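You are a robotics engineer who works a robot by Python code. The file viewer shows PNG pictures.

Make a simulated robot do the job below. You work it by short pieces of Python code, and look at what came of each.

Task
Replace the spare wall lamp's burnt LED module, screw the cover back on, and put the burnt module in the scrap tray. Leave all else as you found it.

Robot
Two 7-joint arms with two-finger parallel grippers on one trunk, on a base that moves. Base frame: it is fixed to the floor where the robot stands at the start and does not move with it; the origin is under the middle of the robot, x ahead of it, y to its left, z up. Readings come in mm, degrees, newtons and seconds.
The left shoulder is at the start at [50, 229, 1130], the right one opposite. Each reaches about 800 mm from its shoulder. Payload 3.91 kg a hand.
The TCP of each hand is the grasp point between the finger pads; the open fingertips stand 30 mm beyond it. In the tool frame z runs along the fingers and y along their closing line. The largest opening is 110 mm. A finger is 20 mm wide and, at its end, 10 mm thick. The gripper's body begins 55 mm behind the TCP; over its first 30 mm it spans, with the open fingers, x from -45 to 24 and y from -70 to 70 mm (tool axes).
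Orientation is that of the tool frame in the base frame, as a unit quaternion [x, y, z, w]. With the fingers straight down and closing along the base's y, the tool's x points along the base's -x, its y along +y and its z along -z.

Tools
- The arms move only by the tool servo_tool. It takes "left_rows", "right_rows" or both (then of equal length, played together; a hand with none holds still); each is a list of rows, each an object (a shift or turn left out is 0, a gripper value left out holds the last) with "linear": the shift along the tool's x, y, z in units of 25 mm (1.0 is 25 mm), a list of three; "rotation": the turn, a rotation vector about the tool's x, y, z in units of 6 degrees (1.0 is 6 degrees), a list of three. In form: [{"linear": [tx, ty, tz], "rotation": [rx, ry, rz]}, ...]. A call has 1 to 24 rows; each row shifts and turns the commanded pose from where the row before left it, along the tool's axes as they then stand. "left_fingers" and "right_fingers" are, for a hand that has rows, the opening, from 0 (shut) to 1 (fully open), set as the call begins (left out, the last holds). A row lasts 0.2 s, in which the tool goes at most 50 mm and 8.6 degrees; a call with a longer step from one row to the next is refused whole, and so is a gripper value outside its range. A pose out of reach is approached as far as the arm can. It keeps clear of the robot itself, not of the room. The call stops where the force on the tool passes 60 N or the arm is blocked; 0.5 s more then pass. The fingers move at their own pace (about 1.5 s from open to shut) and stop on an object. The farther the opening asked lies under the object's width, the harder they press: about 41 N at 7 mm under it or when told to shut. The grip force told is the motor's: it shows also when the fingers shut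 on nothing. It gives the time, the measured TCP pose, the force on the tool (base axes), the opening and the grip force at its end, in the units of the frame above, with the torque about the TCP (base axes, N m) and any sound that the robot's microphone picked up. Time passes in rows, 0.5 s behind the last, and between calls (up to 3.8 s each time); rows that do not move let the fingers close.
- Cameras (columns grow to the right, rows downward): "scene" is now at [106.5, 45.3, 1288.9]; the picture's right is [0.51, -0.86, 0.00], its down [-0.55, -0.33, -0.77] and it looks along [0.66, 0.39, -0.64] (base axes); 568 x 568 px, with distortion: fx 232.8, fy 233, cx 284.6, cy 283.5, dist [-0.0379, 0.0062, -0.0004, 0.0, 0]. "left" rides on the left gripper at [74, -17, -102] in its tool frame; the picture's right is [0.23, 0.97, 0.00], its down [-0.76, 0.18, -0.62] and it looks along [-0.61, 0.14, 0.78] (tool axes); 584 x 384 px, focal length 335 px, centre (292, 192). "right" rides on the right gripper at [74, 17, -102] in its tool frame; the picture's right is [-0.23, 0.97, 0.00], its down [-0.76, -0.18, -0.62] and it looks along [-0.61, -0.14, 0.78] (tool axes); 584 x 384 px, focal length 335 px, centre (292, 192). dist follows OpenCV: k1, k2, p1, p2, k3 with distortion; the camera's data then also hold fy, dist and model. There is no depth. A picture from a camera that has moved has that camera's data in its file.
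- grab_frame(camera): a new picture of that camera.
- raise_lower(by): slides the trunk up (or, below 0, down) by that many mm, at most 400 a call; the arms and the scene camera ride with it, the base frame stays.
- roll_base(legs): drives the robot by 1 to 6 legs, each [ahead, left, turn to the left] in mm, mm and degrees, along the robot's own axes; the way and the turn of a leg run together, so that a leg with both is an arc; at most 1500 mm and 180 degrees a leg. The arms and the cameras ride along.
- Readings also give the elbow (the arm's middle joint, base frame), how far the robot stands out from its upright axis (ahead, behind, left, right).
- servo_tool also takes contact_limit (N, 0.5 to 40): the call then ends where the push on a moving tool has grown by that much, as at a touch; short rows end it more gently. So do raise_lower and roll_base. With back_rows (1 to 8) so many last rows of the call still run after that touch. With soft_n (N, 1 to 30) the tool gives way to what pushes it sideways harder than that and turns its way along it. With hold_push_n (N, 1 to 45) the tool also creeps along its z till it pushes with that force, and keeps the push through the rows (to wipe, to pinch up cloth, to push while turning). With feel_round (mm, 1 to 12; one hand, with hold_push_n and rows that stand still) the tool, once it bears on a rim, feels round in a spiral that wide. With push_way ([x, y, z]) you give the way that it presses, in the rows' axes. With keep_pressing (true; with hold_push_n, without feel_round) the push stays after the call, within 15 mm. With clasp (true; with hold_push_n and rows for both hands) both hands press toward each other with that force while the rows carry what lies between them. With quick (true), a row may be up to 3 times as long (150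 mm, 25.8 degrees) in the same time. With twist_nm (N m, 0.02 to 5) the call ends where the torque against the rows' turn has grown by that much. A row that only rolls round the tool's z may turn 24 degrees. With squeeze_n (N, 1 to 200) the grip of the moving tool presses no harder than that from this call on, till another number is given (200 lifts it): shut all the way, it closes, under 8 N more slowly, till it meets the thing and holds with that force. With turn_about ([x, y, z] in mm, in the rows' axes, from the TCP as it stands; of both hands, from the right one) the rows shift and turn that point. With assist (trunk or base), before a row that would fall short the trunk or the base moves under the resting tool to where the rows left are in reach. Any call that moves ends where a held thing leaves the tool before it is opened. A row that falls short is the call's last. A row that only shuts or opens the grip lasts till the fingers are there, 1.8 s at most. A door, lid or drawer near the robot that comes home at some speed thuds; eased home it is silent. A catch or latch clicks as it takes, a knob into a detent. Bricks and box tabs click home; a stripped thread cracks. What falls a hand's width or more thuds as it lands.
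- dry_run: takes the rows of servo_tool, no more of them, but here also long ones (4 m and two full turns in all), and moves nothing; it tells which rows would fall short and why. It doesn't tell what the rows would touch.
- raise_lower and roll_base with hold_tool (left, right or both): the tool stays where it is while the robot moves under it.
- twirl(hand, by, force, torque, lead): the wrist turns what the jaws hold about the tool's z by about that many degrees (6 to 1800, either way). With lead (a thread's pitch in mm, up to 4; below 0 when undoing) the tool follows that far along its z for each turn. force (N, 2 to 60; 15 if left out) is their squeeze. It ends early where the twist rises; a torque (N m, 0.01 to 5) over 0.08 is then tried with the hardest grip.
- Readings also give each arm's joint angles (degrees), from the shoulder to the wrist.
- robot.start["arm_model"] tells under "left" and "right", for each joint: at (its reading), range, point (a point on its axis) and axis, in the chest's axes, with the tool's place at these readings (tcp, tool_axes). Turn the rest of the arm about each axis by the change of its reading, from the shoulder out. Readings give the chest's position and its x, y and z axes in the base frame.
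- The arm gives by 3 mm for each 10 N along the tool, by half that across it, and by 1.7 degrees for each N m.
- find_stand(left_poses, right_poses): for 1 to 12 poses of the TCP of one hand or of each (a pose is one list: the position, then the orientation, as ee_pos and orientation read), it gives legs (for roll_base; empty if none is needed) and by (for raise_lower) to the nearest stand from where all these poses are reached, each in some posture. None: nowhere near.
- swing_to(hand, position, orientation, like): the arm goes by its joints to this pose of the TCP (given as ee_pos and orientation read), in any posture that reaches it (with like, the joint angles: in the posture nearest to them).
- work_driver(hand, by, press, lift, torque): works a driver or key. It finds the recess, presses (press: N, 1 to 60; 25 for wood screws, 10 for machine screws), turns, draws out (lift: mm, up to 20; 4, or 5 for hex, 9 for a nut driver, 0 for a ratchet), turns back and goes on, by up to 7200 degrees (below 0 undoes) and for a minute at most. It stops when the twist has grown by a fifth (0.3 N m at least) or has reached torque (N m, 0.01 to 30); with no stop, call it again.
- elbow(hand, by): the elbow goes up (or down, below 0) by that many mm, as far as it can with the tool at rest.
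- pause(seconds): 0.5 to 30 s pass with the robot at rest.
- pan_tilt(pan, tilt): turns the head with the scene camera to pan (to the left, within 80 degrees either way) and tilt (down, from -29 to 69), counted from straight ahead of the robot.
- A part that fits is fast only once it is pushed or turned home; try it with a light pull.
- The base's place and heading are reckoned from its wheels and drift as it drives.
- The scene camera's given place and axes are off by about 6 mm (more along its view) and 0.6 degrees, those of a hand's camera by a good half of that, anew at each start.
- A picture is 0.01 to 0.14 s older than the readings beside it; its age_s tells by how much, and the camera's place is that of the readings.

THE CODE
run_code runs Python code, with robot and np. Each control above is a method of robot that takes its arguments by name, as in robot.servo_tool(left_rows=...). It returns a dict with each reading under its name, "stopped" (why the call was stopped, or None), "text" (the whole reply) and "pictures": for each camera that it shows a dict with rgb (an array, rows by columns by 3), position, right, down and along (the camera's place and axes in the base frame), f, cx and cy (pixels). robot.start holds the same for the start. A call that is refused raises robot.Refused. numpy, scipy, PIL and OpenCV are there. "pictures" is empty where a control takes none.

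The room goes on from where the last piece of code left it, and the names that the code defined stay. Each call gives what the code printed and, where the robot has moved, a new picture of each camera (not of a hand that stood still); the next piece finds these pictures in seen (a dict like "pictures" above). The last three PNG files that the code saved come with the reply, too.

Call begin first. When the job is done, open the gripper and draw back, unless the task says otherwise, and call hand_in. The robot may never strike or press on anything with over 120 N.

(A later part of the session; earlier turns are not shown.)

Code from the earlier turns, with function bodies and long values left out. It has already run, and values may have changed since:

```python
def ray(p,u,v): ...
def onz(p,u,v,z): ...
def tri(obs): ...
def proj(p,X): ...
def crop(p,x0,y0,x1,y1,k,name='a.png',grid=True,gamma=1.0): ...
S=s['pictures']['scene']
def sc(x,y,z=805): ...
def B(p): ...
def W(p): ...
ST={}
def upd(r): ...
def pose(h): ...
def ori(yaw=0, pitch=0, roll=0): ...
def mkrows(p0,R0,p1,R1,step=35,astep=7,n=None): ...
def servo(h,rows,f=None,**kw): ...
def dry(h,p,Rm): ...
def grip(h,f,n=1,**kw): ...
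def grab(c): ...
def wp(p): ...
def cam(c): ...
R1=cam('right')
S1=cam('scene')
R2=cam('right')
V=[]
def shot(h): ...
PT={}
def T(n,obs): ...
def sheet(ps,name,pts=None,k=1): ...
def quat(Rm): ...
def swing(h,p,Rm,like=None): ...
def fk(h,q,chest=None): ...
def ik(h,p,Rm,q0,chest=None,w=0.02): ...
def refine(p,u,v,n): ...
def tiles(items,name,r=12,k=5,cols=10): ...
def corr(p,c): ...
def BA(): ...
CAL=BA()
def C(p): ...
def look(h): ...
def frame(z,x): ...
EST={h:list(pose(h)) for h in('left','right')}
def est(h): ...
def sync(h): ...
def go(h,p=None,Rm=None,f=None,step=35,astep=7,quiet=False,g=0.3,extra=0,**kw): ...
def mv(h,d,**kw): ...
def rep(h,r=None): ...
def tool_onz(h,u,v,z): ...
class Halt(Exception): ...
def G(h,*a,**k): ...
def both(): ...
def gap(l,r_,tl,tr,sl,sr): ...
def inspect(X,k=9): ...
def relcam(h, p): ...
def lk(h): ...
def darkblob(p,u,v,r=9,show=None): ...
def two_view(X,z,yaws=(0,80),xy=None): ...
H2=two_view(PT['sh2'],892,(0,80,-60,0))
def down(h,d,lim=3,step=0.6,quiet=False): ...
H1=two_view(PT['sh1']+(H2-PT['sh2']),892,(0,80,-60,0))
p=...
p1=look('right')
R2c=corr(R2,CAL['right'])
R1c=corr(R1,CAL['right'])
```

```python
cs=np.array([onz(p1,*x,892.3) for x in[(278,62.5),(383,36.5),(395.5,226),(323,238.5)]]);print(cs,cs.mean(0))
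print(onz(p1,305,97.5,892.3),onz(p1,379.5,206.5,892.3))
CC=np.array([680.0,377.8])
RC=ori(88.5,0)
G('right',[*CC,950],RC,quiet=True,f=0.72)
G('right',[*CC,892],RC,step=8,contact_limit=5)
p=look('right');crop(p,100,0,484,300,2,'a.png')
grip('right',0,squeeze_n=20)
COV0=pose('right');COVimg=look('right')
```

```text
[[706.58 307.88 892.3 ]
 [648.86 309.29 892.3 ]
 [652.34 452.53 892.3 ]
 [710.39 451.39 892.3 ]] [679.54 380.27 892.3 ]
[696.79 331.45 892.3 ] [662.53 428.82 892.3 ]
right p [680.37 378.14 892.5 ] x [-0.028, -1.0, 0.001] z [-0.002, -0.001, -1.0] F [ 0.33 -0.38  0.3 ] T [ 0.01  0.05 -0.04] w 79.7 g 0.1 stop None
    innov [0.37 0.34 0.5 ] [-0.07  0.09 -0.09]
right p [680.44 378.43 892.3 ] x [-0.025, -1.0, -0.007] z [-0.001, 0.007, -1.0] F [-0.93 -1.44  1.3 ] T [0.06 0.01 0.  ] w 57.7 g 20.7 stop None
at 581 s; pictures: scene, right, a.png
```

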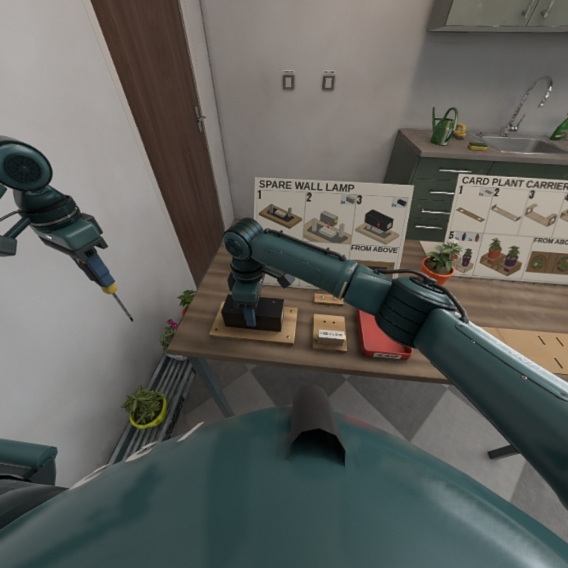

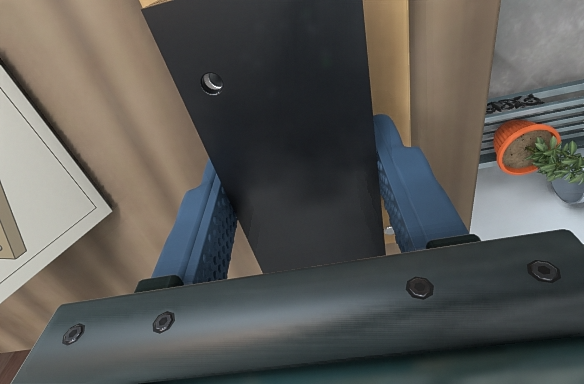

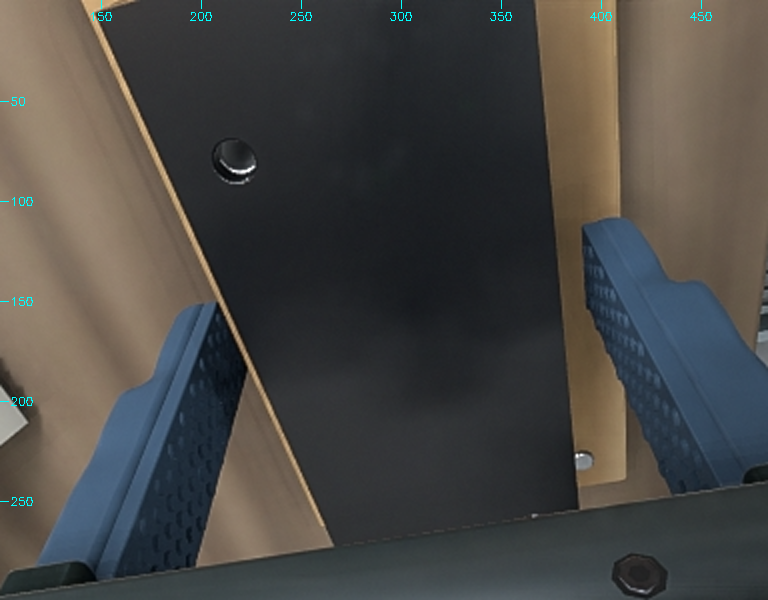

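```python
COV0e=est('right')
G('right',est('right')[0]+[0,0,12],step=1.5,contact_limit=8)
G('right',est('right')[0]+[0,0,68],step=4,contact_limit=6)
p=look('right');COVheld=p;crop(p,100,0,484,300,2,'a.png')
p=cam('scene');crop(p,190,250,320,350,8,'b.png')
```

```text
right p [681.26 377.54 904.9 ] x [-0.025, -1.0, -0.007] z [-0.001, 0.007, -1.0] F [ 0.21  0.98 -2.1 ] T [ 0.    0.01 -0.02] w 57.7 g 20.5 stop None
    innov [ 1.15 -0.37  0.75] [0.43 0.   0.1 ]
right p [681.67 378.47 973.1 ] x [-0.025, -1.0, -0.007] z [-0.001, 0.007, -1.0] F [-0.41 -0.01 -2.3 ] T [ 0.03  0.03 -0.05] w 57.7 g 20.7 stop None
    innov [1.22 0.68 0.73] [0.3  0.   0.07]
at 587 s; pictures: scene, right, a.png, b.png
```

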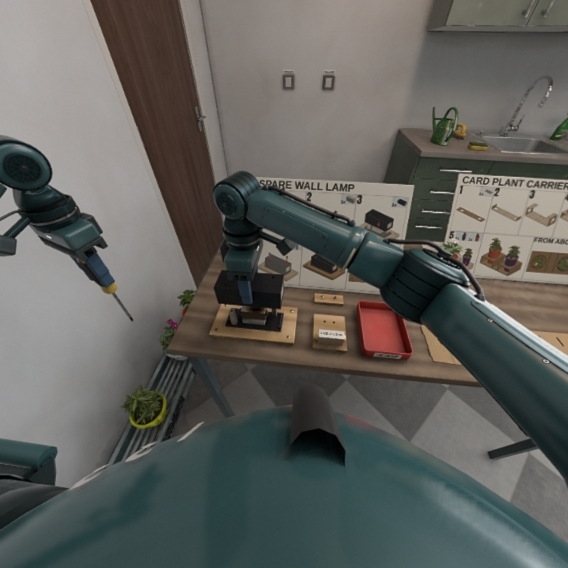

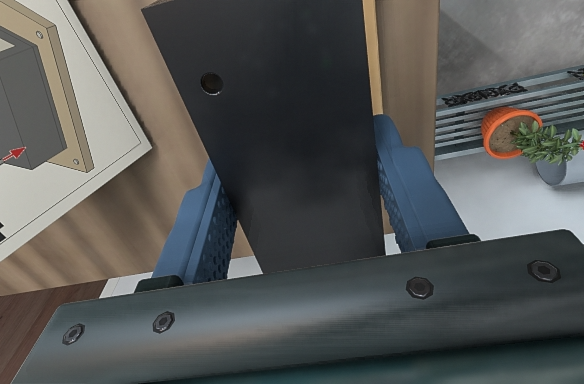

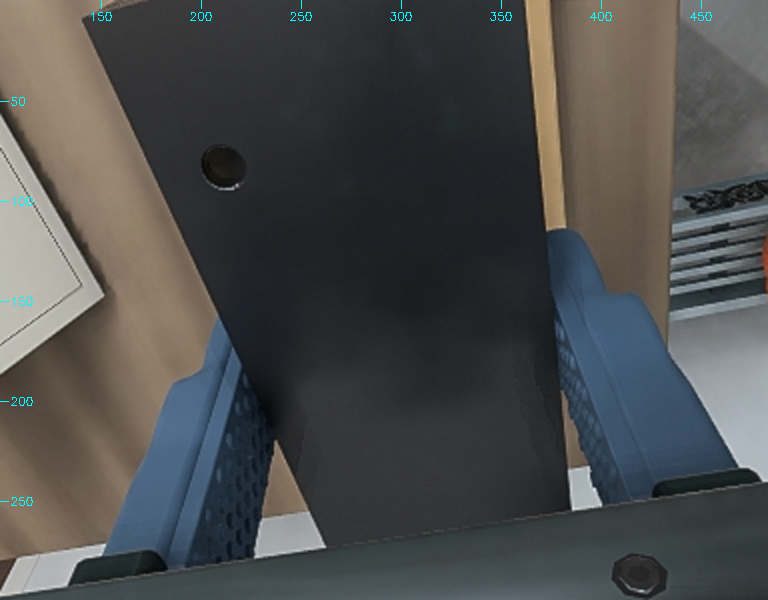

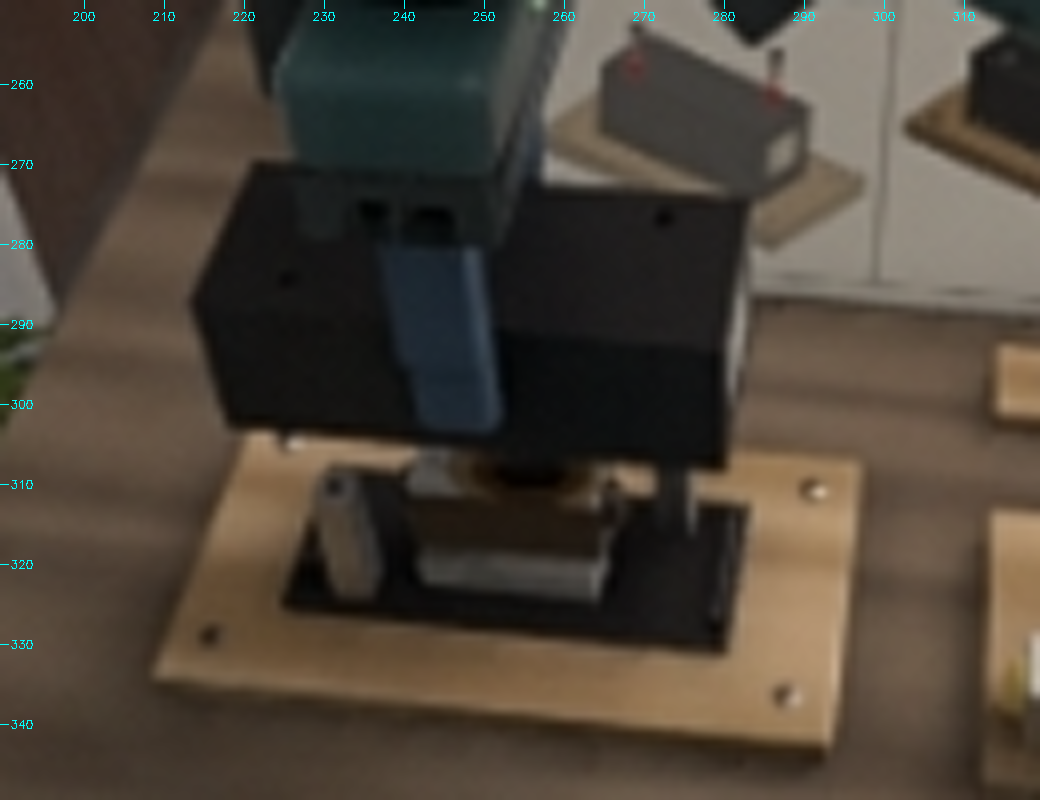

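```python
G('right',[778,332,975],RC,step=15,quiet=True)
G('right',[778,332,890],RC,step=5,contact_limit=4)
r=down('right',18,3,0.8)
COVpark=est('right');print(COVpark[0],ST['right_joint angles'])
p=look('right');crop(p,0,0,584,300,2,'a.png')
```

```text
right p [777.79 331.11 889.8 ] x [-0.025, -1.0, -0.001] z [0.004, 0.001, -1.0] F [ 0.56  0.7  -2.  ] T [ 0.02 -0.01  0.  ] w 57.7 g 20.0 stop None
    innov [-0.21 -0.89 -0.2 ] [ 0.05 -0.25  0.07]
right p [777.83 329.87 871.4 ] x [-0.025, -1.0, -0.004] z [0.005, 0.004, -1.0] F [0.5 0.4 0.2] T [0.14 0.09 0.02] w 57.7 g 20.7 stop None
[777.93 331.55 871.89] [72.9, -16.2, -71.6, 29.4, 62.0, -86.3, -44.9]
at 598 s; pictures: scene, right, a.png
```

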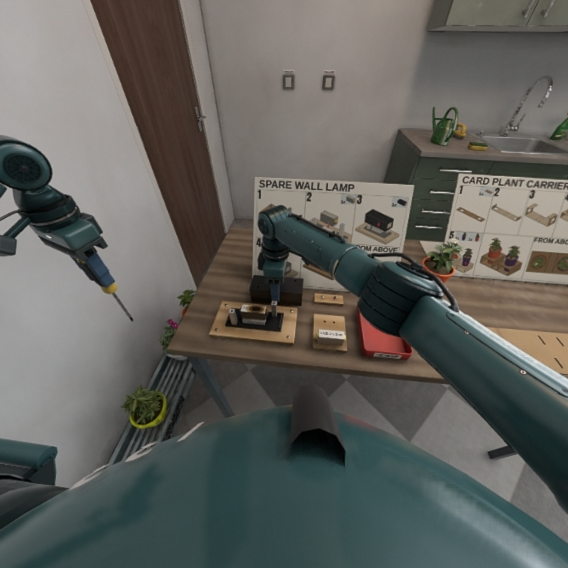

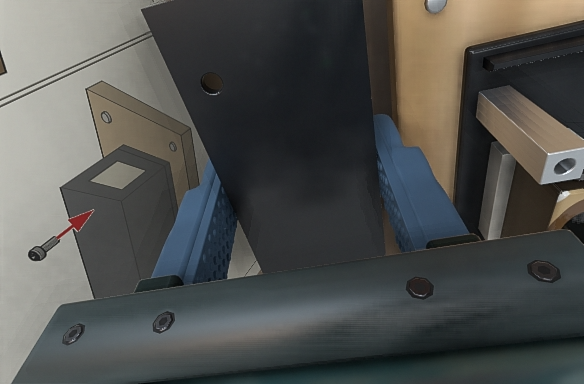

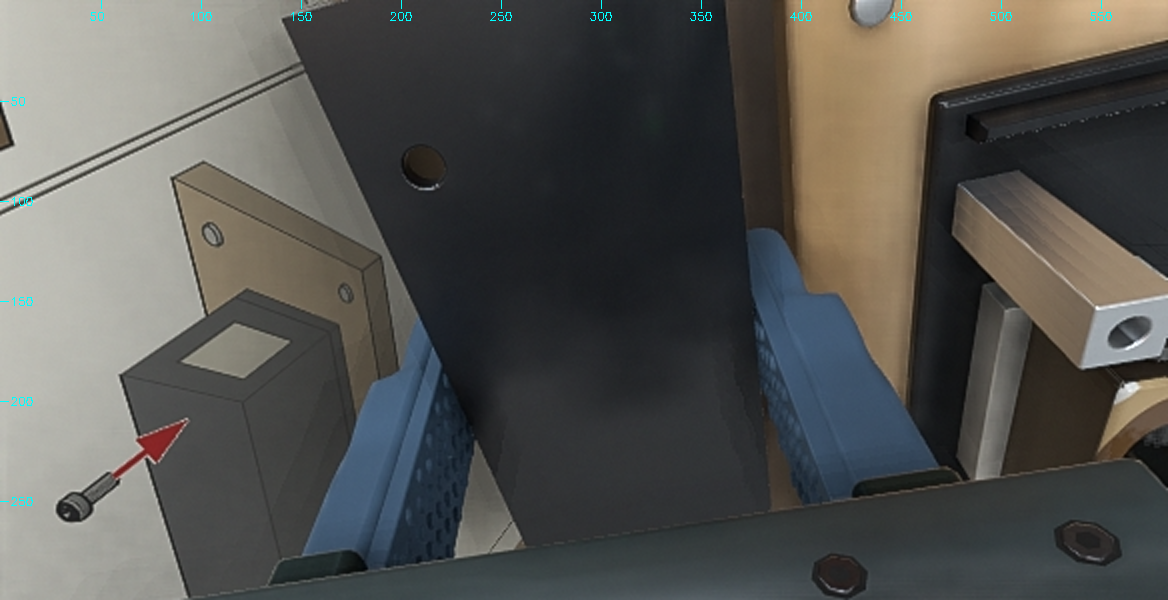

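```python
r=down('right',3,3,0.4)
r=upd(robot.pause(seconds=0.6));rep('right')
COVpark=est('right')
grip('right',0.66)
p=look('right');COVrel=p;crop(p,100,0,484,300,2,'a.png')
G('right',est('right')[0]+[0,0,70],step=8,quiet=True)
G('right',[690,360,960],RC,quiet=True)
M1=look('right');crop(M1,150,40,450,260,4,'b.png')
G('right',[672,378,950],ori(-1.5,0),quiet=True)
M2=look('right');crop(M2,130,20,470,260,3.5,'c.png')
```

```text
right p [777.85 329.97 871.  ] x [-0.025, -1.0, -0.004] z [-0.001, 0.004, -1.0] F [ 0.4   1.35 -0.8 ] T [-0.05  0.04  0.  ] w 57.7 g 20.0 stop stopped in row 5 (right hand): the force on the tool changed by as much as was asked; the commanded pose now lies on the row's line, as far along as the tool got
    ["stopped in row 5 (right hand): the force on the tool changed by as much as was asked; the commanded pose now lies on the row's line, as far along as the tool got"]
    innov [-0.08 -1.58  2.11] [0.22 0.15 0.05]
right p [777.88 332.93 870.9 ] x [-0.025, -1.0, -0.004] z [-0.001, 0.004, -1.0] F [ 0.21  0.98 -2.7 ] T [ 0.01  0.02 -0.02] w 57.7 g 20.3 stop None
right p [777.87 333.34 871.2 ] x [-0.022, -1.0, -0.007] z [0.002, 0.007, -1.0] F [-0.12  0.85  0.1 ] T [0.04 0.02 0.01] w 72.9 g 0.1 stop None
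at 607 s; pictures: scene, right, a.png, b.png, c.png
```

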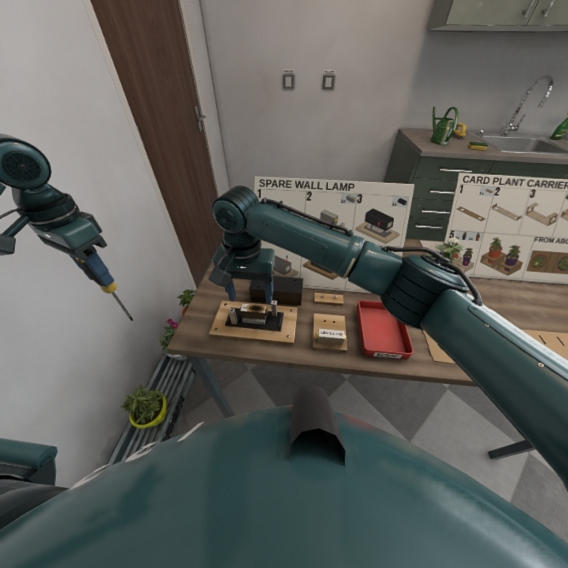

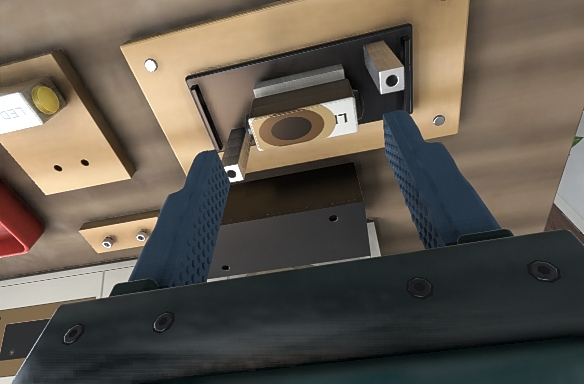

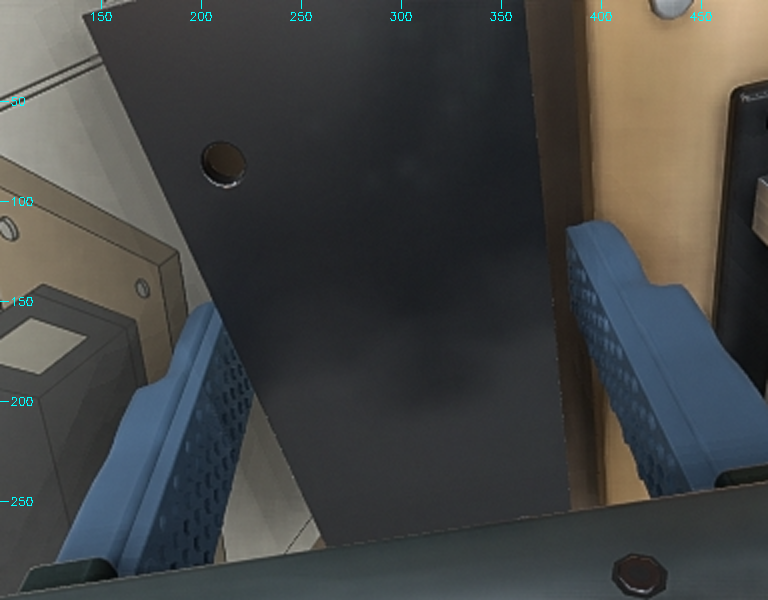

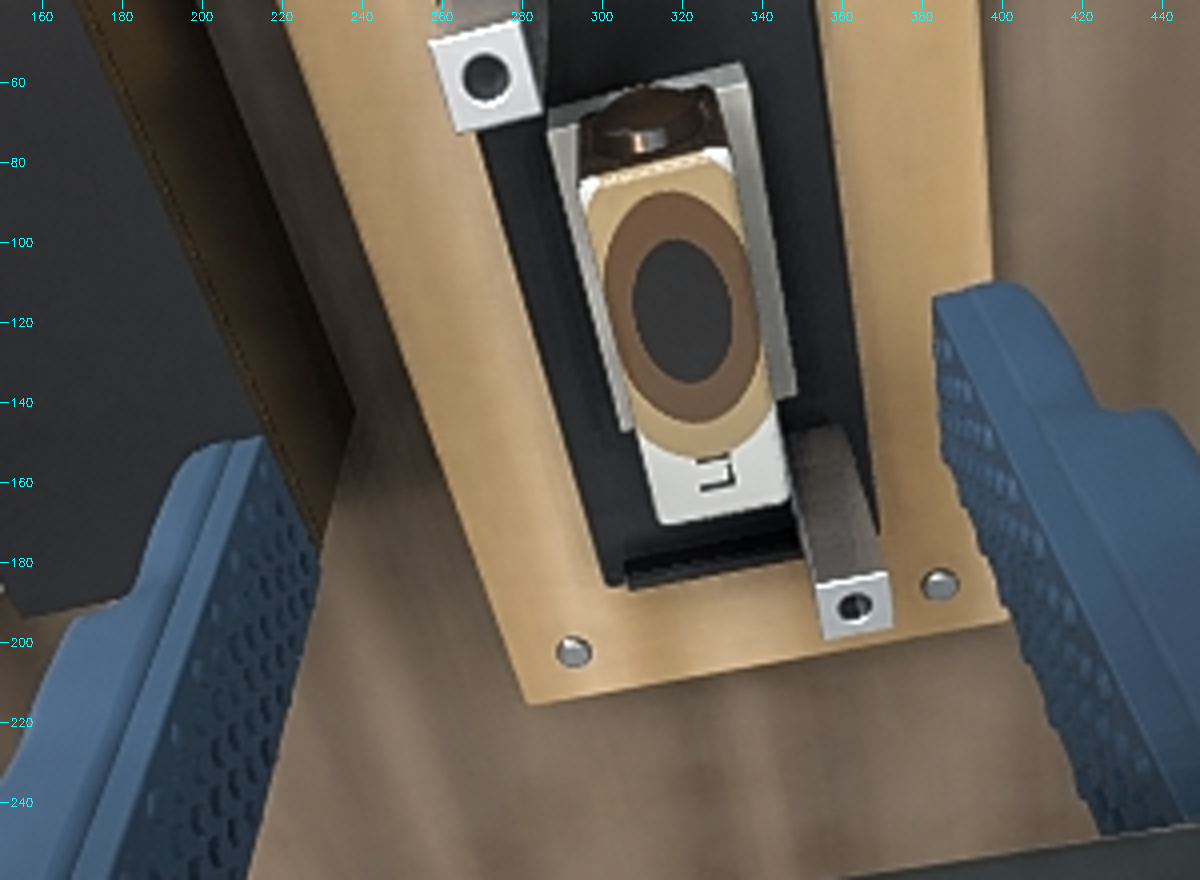

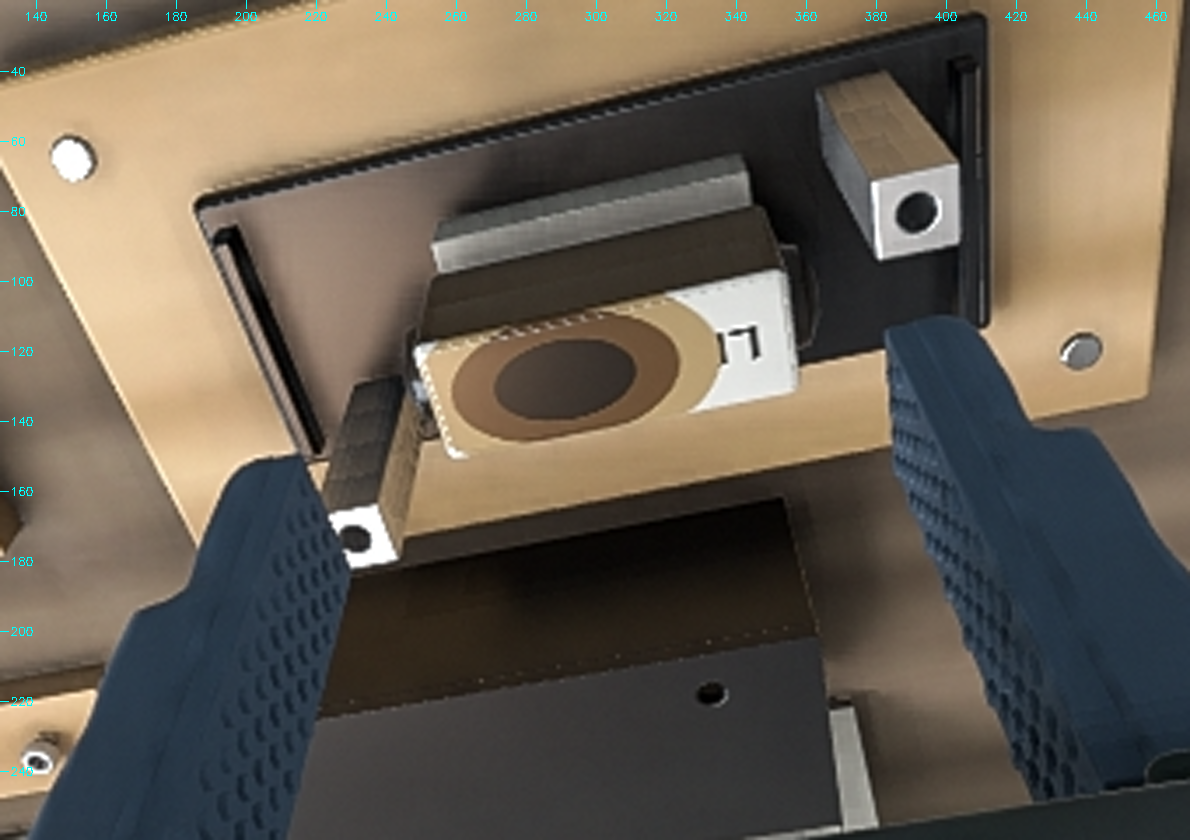

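```python
T('postR',[(M1,271,58.5),(M2,231,173.5)])
T('postL',[(M1,363,190.5),(M2,391.5,80)])
T('oBR',[(M1,293.5,84.5),(M2,257.5,151)])
T('oFR',[(M1,331.5,76),(M2,247.5,117.5)])
T('oFL',[(M1,347.5,164.5),(M2,353.5,96)])
T('oBL',[(M1,314.5,171),(M2,357.5,131)])
T('sockFR',[(M1,337,61),(M2,253.5,89)])
T('sockFL',[(M1,348.5,138),(M2,343,69)])
OC=np.mean([PT[k] for k in('oBR','oFR','oFL','oBL')],0);print(OC)
```

```text
postR [695.95 330.29 886.6 ] [0.5, 0.5]
postL [662.72 427.47 887.47] [0.9, 0.9]
oBR [689.03 348.79 879.66] [0.5, 0.5]
oFR [667.65 350.04 878.52] [0.4, 0.4]
oFL [669.08 408.76 880.86] [0.8, 0.8]
oBL [690.66 408.12 880.49] [0.5, 0.5]
sockFR [662.35 352.3  850.23] [0.8, 0.8]
sockFL [664.35 407.46 850.35] [0.9, 0.9]
[679.1  378.93 879.88]
at 607 s; pictures: none, as the robot has not moved
```

```python
G('right',[679.5,378.5,945],RC,quiet=True,f=0.38)
G('right',[679.5,378.5,889],RC,step=5,contact_limit=4)
p=look('right');OLDpre=p;crop(p,200,60,400,260,4,'a.png')
grip('right',0,squeeze_n=200)
OLD0=pose('right');OLDe=est('right');OLDimg=look('right');crop(OLDimg,200,60,400,260,4,'b.png')
```

```text
right p [679.12 378.   888.5 ] x [-0.025, -1.0, 0.001] z [-0.007, -0.001, -1.0] F [ 0.56 -0.23 -0.3 ] T [0.01 0.01 0.01] w 42.1 g 0.1 stop None
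    innov [-0.38 -0.5  -0.5 ] [-0.03  0.41  0.07]
right p [679.2 378.4 888.2] x [-0.025, -1.0, 0.0] z [0.0, 0.0, -1.0] F [ 2.53 -0.14  0.3 ] T [-0.02 -0.08 -0.01] w 21.0 g 41.2 stop None
at 614 s; pictures: scene, right, a.png, b.png
```

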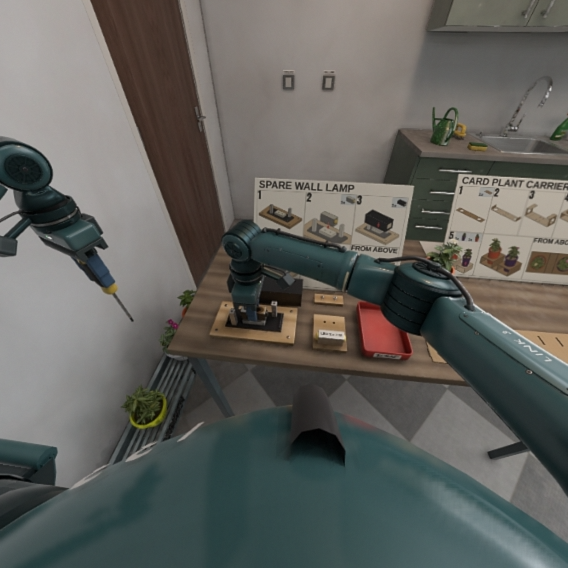

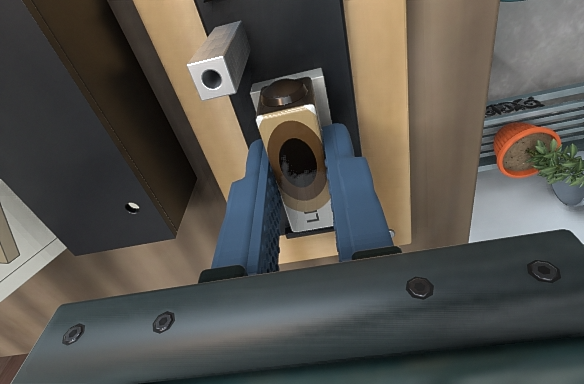

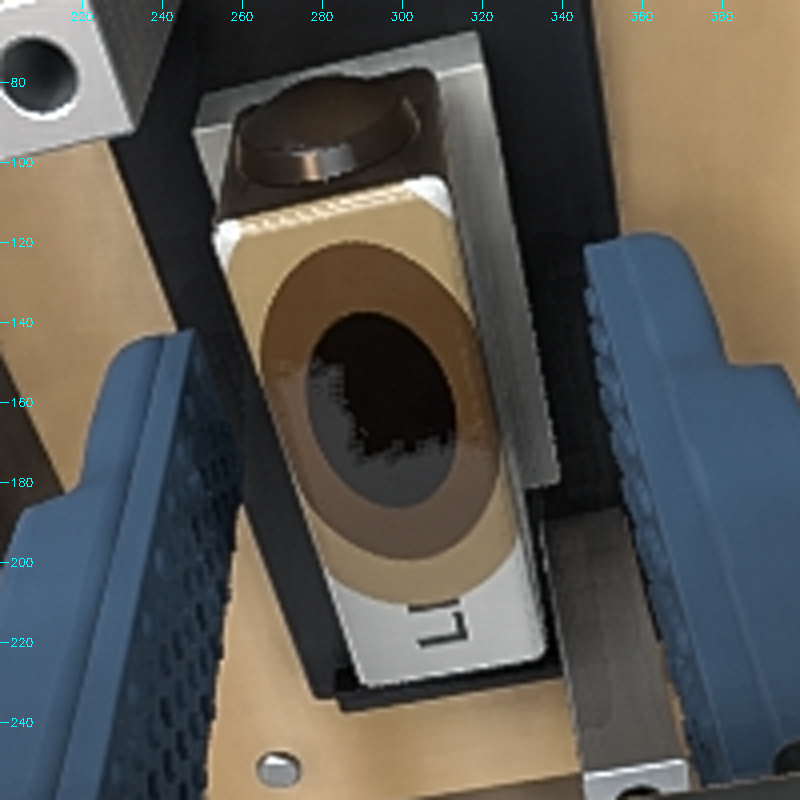

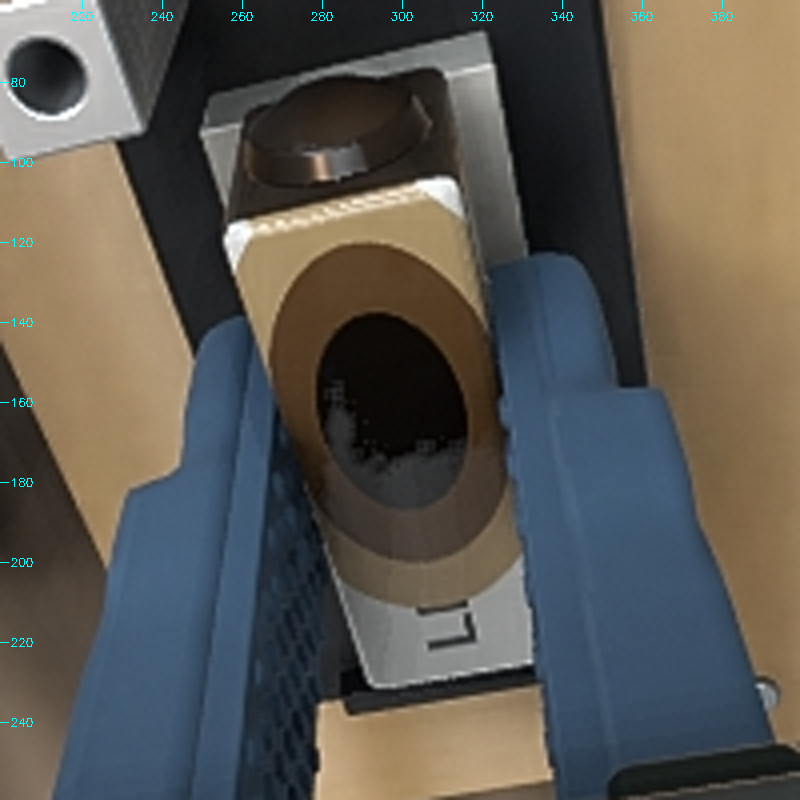

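```python
EST['right'][0][0]+=0.5
for i in range(6):
    r=go('right',est('right')[0]+[0,0,3],step=0.8,contact_limit=30,g=0.0,quiet=True);rep('right',r)
    if r['bad']: break
p=look('right');crop(p,200,60,400,260,4,'a.png')
```

```text
right p [679.2 378.4 888.2] x [-0.025, -1.0, 0.0] z [0.0, 0.0, -1.0] F [ 2.73  2.68 -7.7 ] T [ 0.08 -0.14  0.01] w 21.0 g 40.7 stop None
right p [678.96 378.24 890.9 ] x [-0.025, -1.0, -0.0] z [-0.003, 0.0, -1.0] F [ 2.18  1.57 -9.6 ] T [ 0.05 -0.13  0.03] w 21.0 g 40.9 stop None
right p [679.4  379.78 896.9 ] x [-0.023, -1.0, -0.002] z [-0.007, 0.002, -1.0] F [ 0.09  0.39 -0.8 ] T [ 0.03 -0.01 -0.01] w 21.0 g 41.2 stop None
    ['heard: pop']
right p [679.03 378.54 900.9 ] x [-0.023, -1.0, -0.001] z [-0.006, 0.001, -1.0] F [-0.01  0.41 -1.1 ] T [-0.01  0.03 -0.02] w 21.0 g 40.6 stop None
right p [678.26 378.29 903.8 ] x [-0.025, -1.0, -0.001] z [-0.006, 0.001, -1.0] F [ 0.35 -0.28 -0.6 ] T [-0.01 -0.01  0.04] w 21.0 g 40.6 stop None
right p [679.1  378.42 906.  ] x [-0.025, -1.0, -0.001] z [-0.006, 0.001, -1.0] F [-0.8   0.07 -0.6 ] T [0.04 0.02 0.01] w 21.0 g 40.8 stop None
at 621 s; pictures: scene, right, a.png
```

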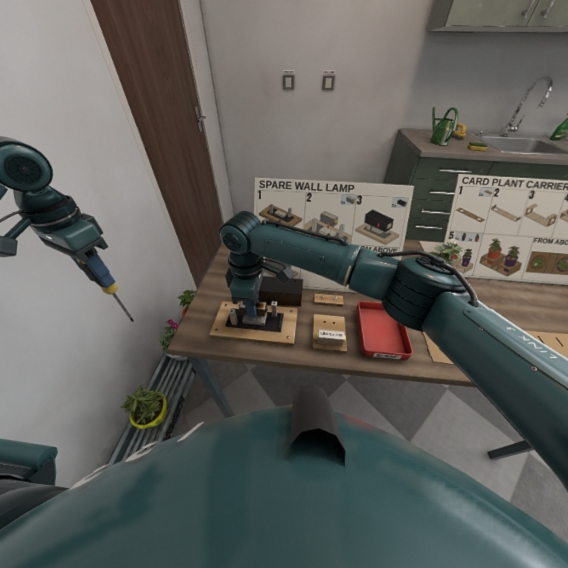

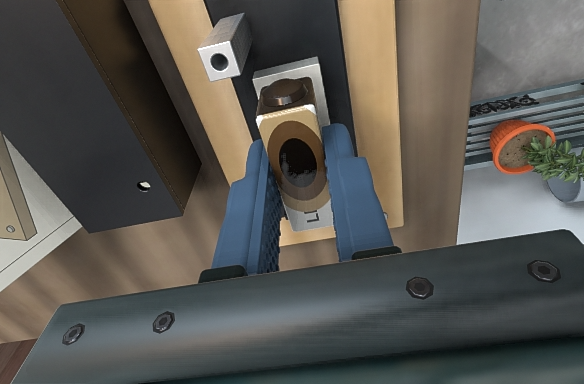

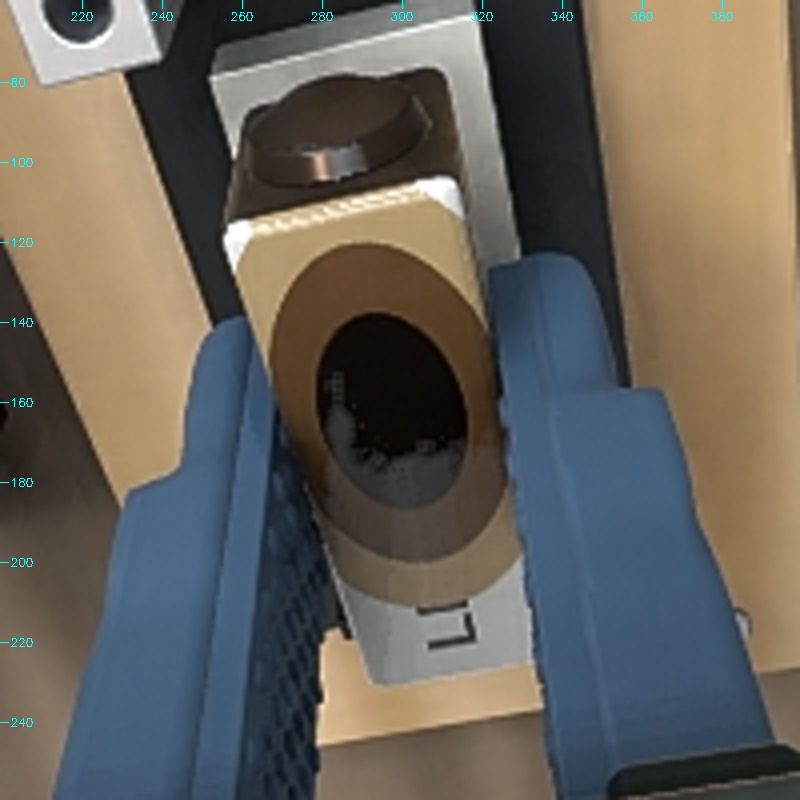

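```python
G('right',est('right')[0]+[0,0,25],step=4,contact_limit=5,quiet=True)
G('right',[680,378,975],RC,quiet=True)
p=cam('scene');crop(p,200,250,300,340,8,'b.png')
a=C(V[1]);b=C(V[8]);c=C(V[3])
T('trFR',[(a,75,141),(b,-1+0,103)]) if False else None
for uv in[(75,141),(204,116),(243,262)]: print(onz(a,*uv,850))
G('right',[690,60,975],RC,quiet=True)
p=look('right');crop(p,0,0,584,300,2,'a.png')
G('right',[690,60,975],ori(0,0),quiet=True)
p2=look('right');crop(p2,0,0,584,300,2,'c.png')
```

```text
[607.4   10.79 850.  ]
[611.23 123.49 850.  ]
[741.63 119.43 850.  ]
at 629 s; pictures: scene, right, b.png, a.png, c.png
```

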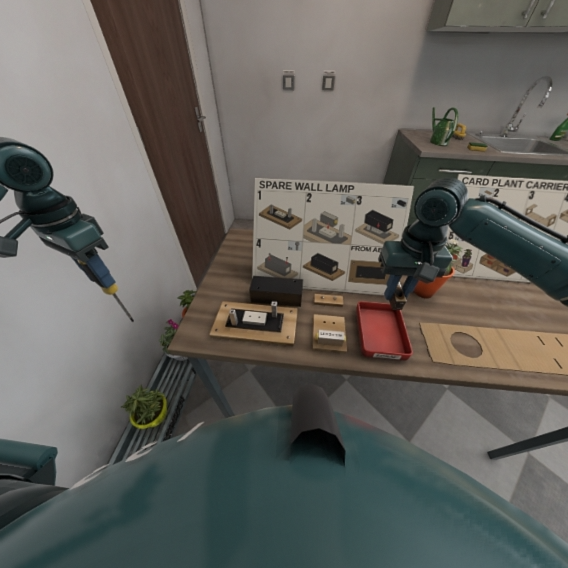

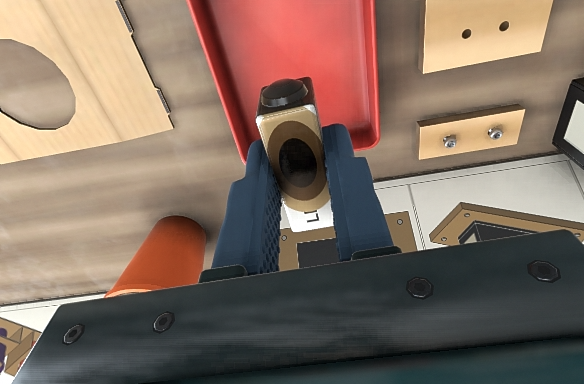

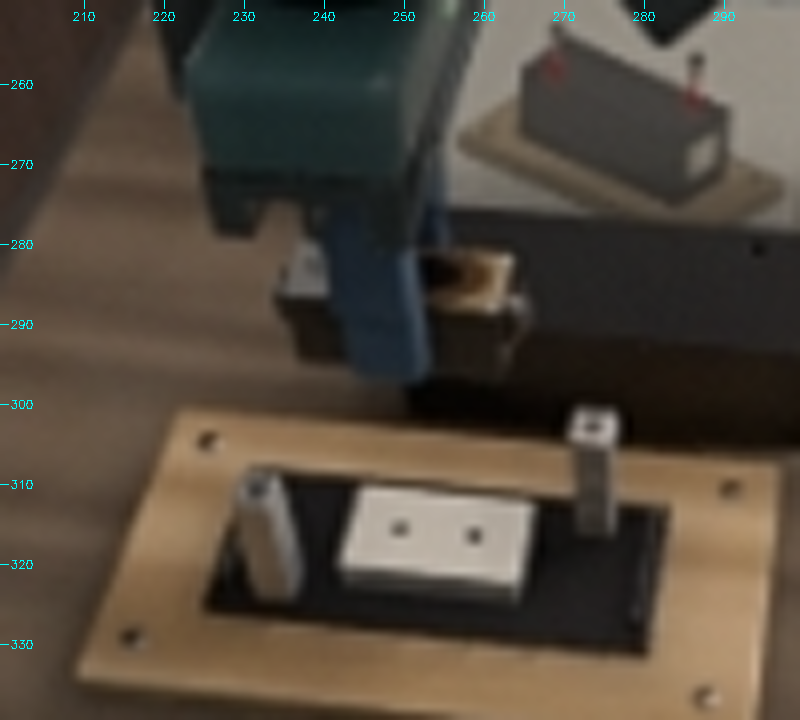

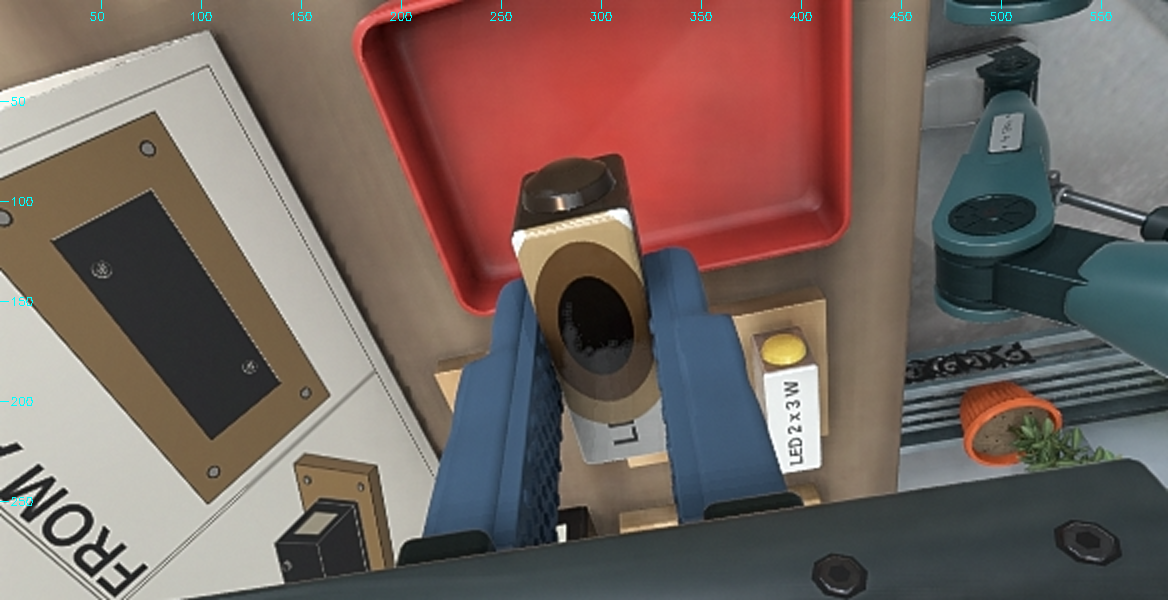

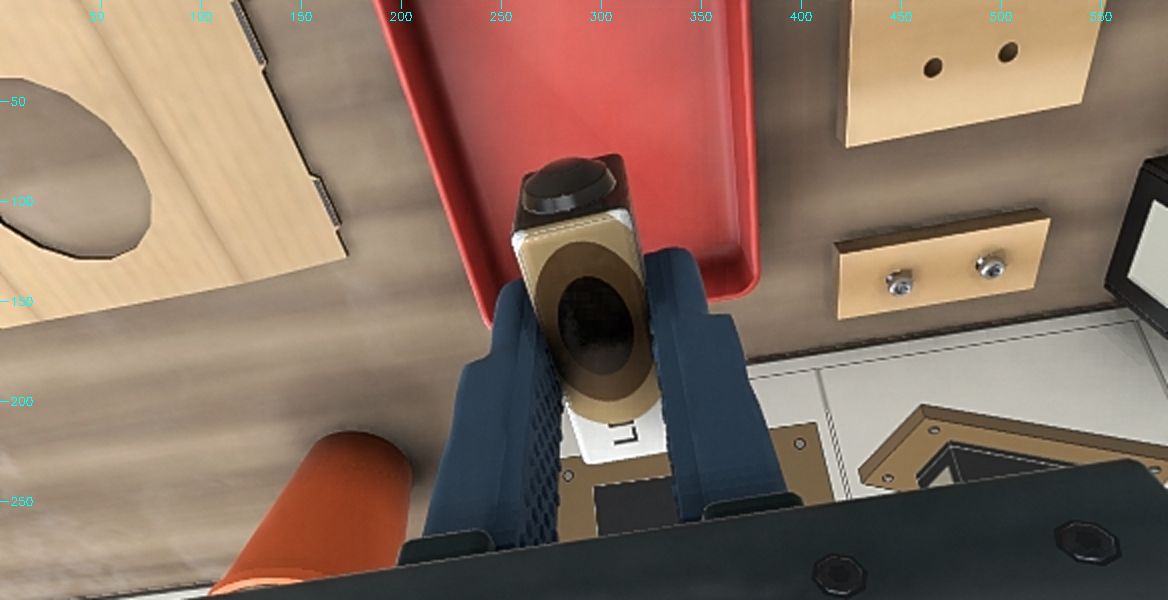

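```python
G('right',[688,66,940],RC,quiet=True)
G('right',[688,66,882],RC,step=6,contact_limit=3)
r=down('right',22,2.5,0.95)
print(pose('right')[0])
if r['bad']:
    grip('right',0.26)
    grip('right',0.4)
    grip('right',0.6)
    G('right',est('right')[0]+[0,0,70],step=8,quiet=True)
p=look('right');crop(p,0,0,584,300,2,'a.png')
```

```text
right p [687.5   65.34 882.2 ] x [-0.031, -1.0, 0.003] z [-0.003, -0.002, -1.0] F [-0.16 -0.27 -0.9 ] T [ 0.01 -0.   -0.01] w 21.0 g 40.9 stop None
    innov [-0.5  -0.66  0.2 ] [-0.14  0.18 -0.25]
right p [687.52  66.36 869.8 ] x [-0.031, -1.0, 0.001] z [-0.002, -0.001, -1.0] F [-0.26 -0.25  0.6 ] T [ 0.01  0.01 -0.01] w 21.0 g 40.7 stop stopped in row 15 (right hand): the force on the tool changed by as much as was asked; the commanded pose now lies on the row's line, as far along as the tool got
    ["stopped in row 15 (right hand): the force on the tool changed by as much as was asked; the commanded pose now lies on the row's line, as far along as the tool got"]
    innov [-0.33  0.56  9.74] [-0.03  0.04 -0.17]
[687.52  66.36 869.8 ]
right p [687.54  66.46 869.7 ] x [-0.031, -1.0, 0.001] z [-0.002, -0.001, -1.0] F [0.17 0.78 0.3 ] T [-0.01 -0.01 -0.01] w 29.1 g 0.1 stop None
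right p [687.54  66.46 869.7 ] x [-0.031, -1.0, 0.001] z [-0.002, -0.001, -1.0] F [-0.41 -0.01  1.2 ] T [0.02 0.01 0.03] w 43.7 g 0.0 stop None
right p [687.54  66.46 869.6 ] x [-0.031, -1.0, 0.001] z [-0.002, -0.001, -1.0] F [ 0.1  -0.02 -0.3 ] T [-0.01  0.01  0.  ] w 65.6 g 0.1 stop None
at 642 s; pictures: scene, right, a.png
```

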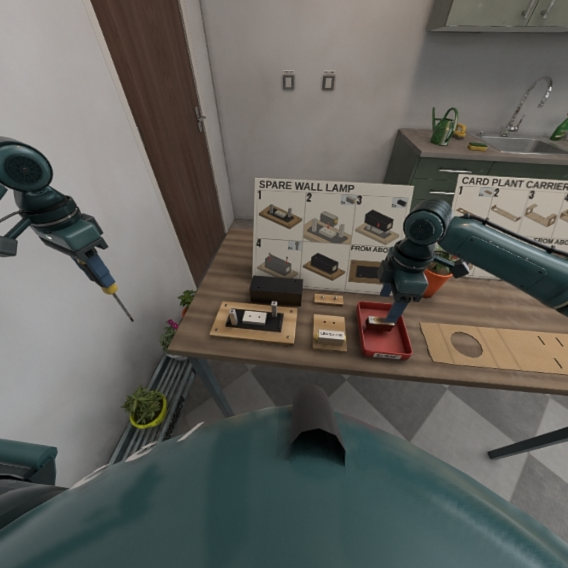

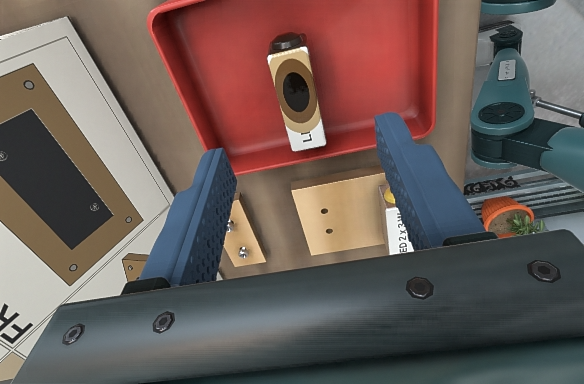

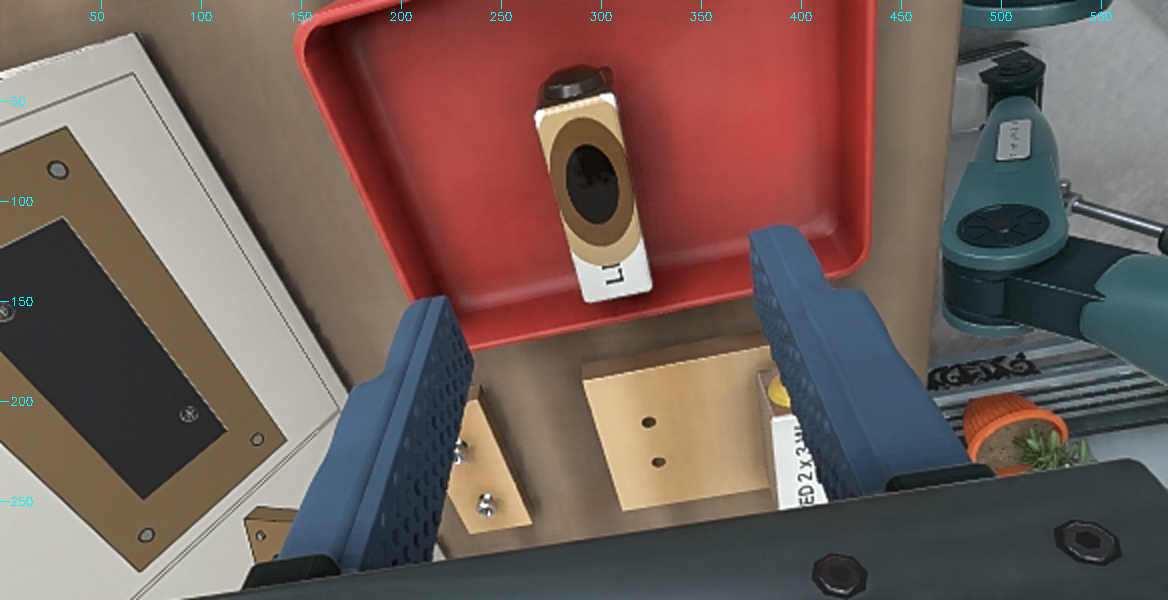

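```python
G('right',[680,200,960],RC,quiet=True,f=0.5)
G('right',[679.5,378.5,950],RC,quiet=True)
G('right',[679.5,378.5,925],RC,quiet=True,step=8)
K1=look('right');crop(K1,230,40,370,160,6,'a.png')
G('right',[679.5,378.5,935],ori(-1.5,0),quiet=True)
K2=look('right')
hs=[]
for dv in(-12,12):
    X0=np.array([679.5+dv*0.026,378.5+dv,850]);obs=[(k,*darkblob(k,*proj(k,X0))) for k in(K1,K2)]
    X,e=tri(obs);print(X,e,[o[1:] for o in obs]);hs.append(X)
print(np.mean(hs,0),np.degrees(np.arctan2(*(hs[1]-hs[0])[:2])))
G('right',[660,300,960],ori(-1.5,0),quiet=True)
G('right',[645,190,920],ori(-1.5,0),quiet=True)
N1=look('right');crop(N1,200,40,400,200,5,'b.png')
G('right',[645,190,920],RC,quiet=True)
N2=look('right');crop(N2,200,40,400,200,5,'c.png')
```

```text
[679.   366.05 855.69] [0.3, 0.3] [(np.float64(292.9111620057859), np.float64(86.9654050144648)), (np.float64(278.5258135168961), np.float64(107.82900500625783))]
[679.62 389.42 855.78] [0.4, 0.4] [(np.float64(302.25921375921376), np.float64(126.60411547911548)), (np.float64(318.6485680190931), np.float64(98.71390214797137))]
[679.31 377.74 855.74] 1.5133722388003792
at 655 s; pictures: scene, right, a.png, b.png, c.png
```

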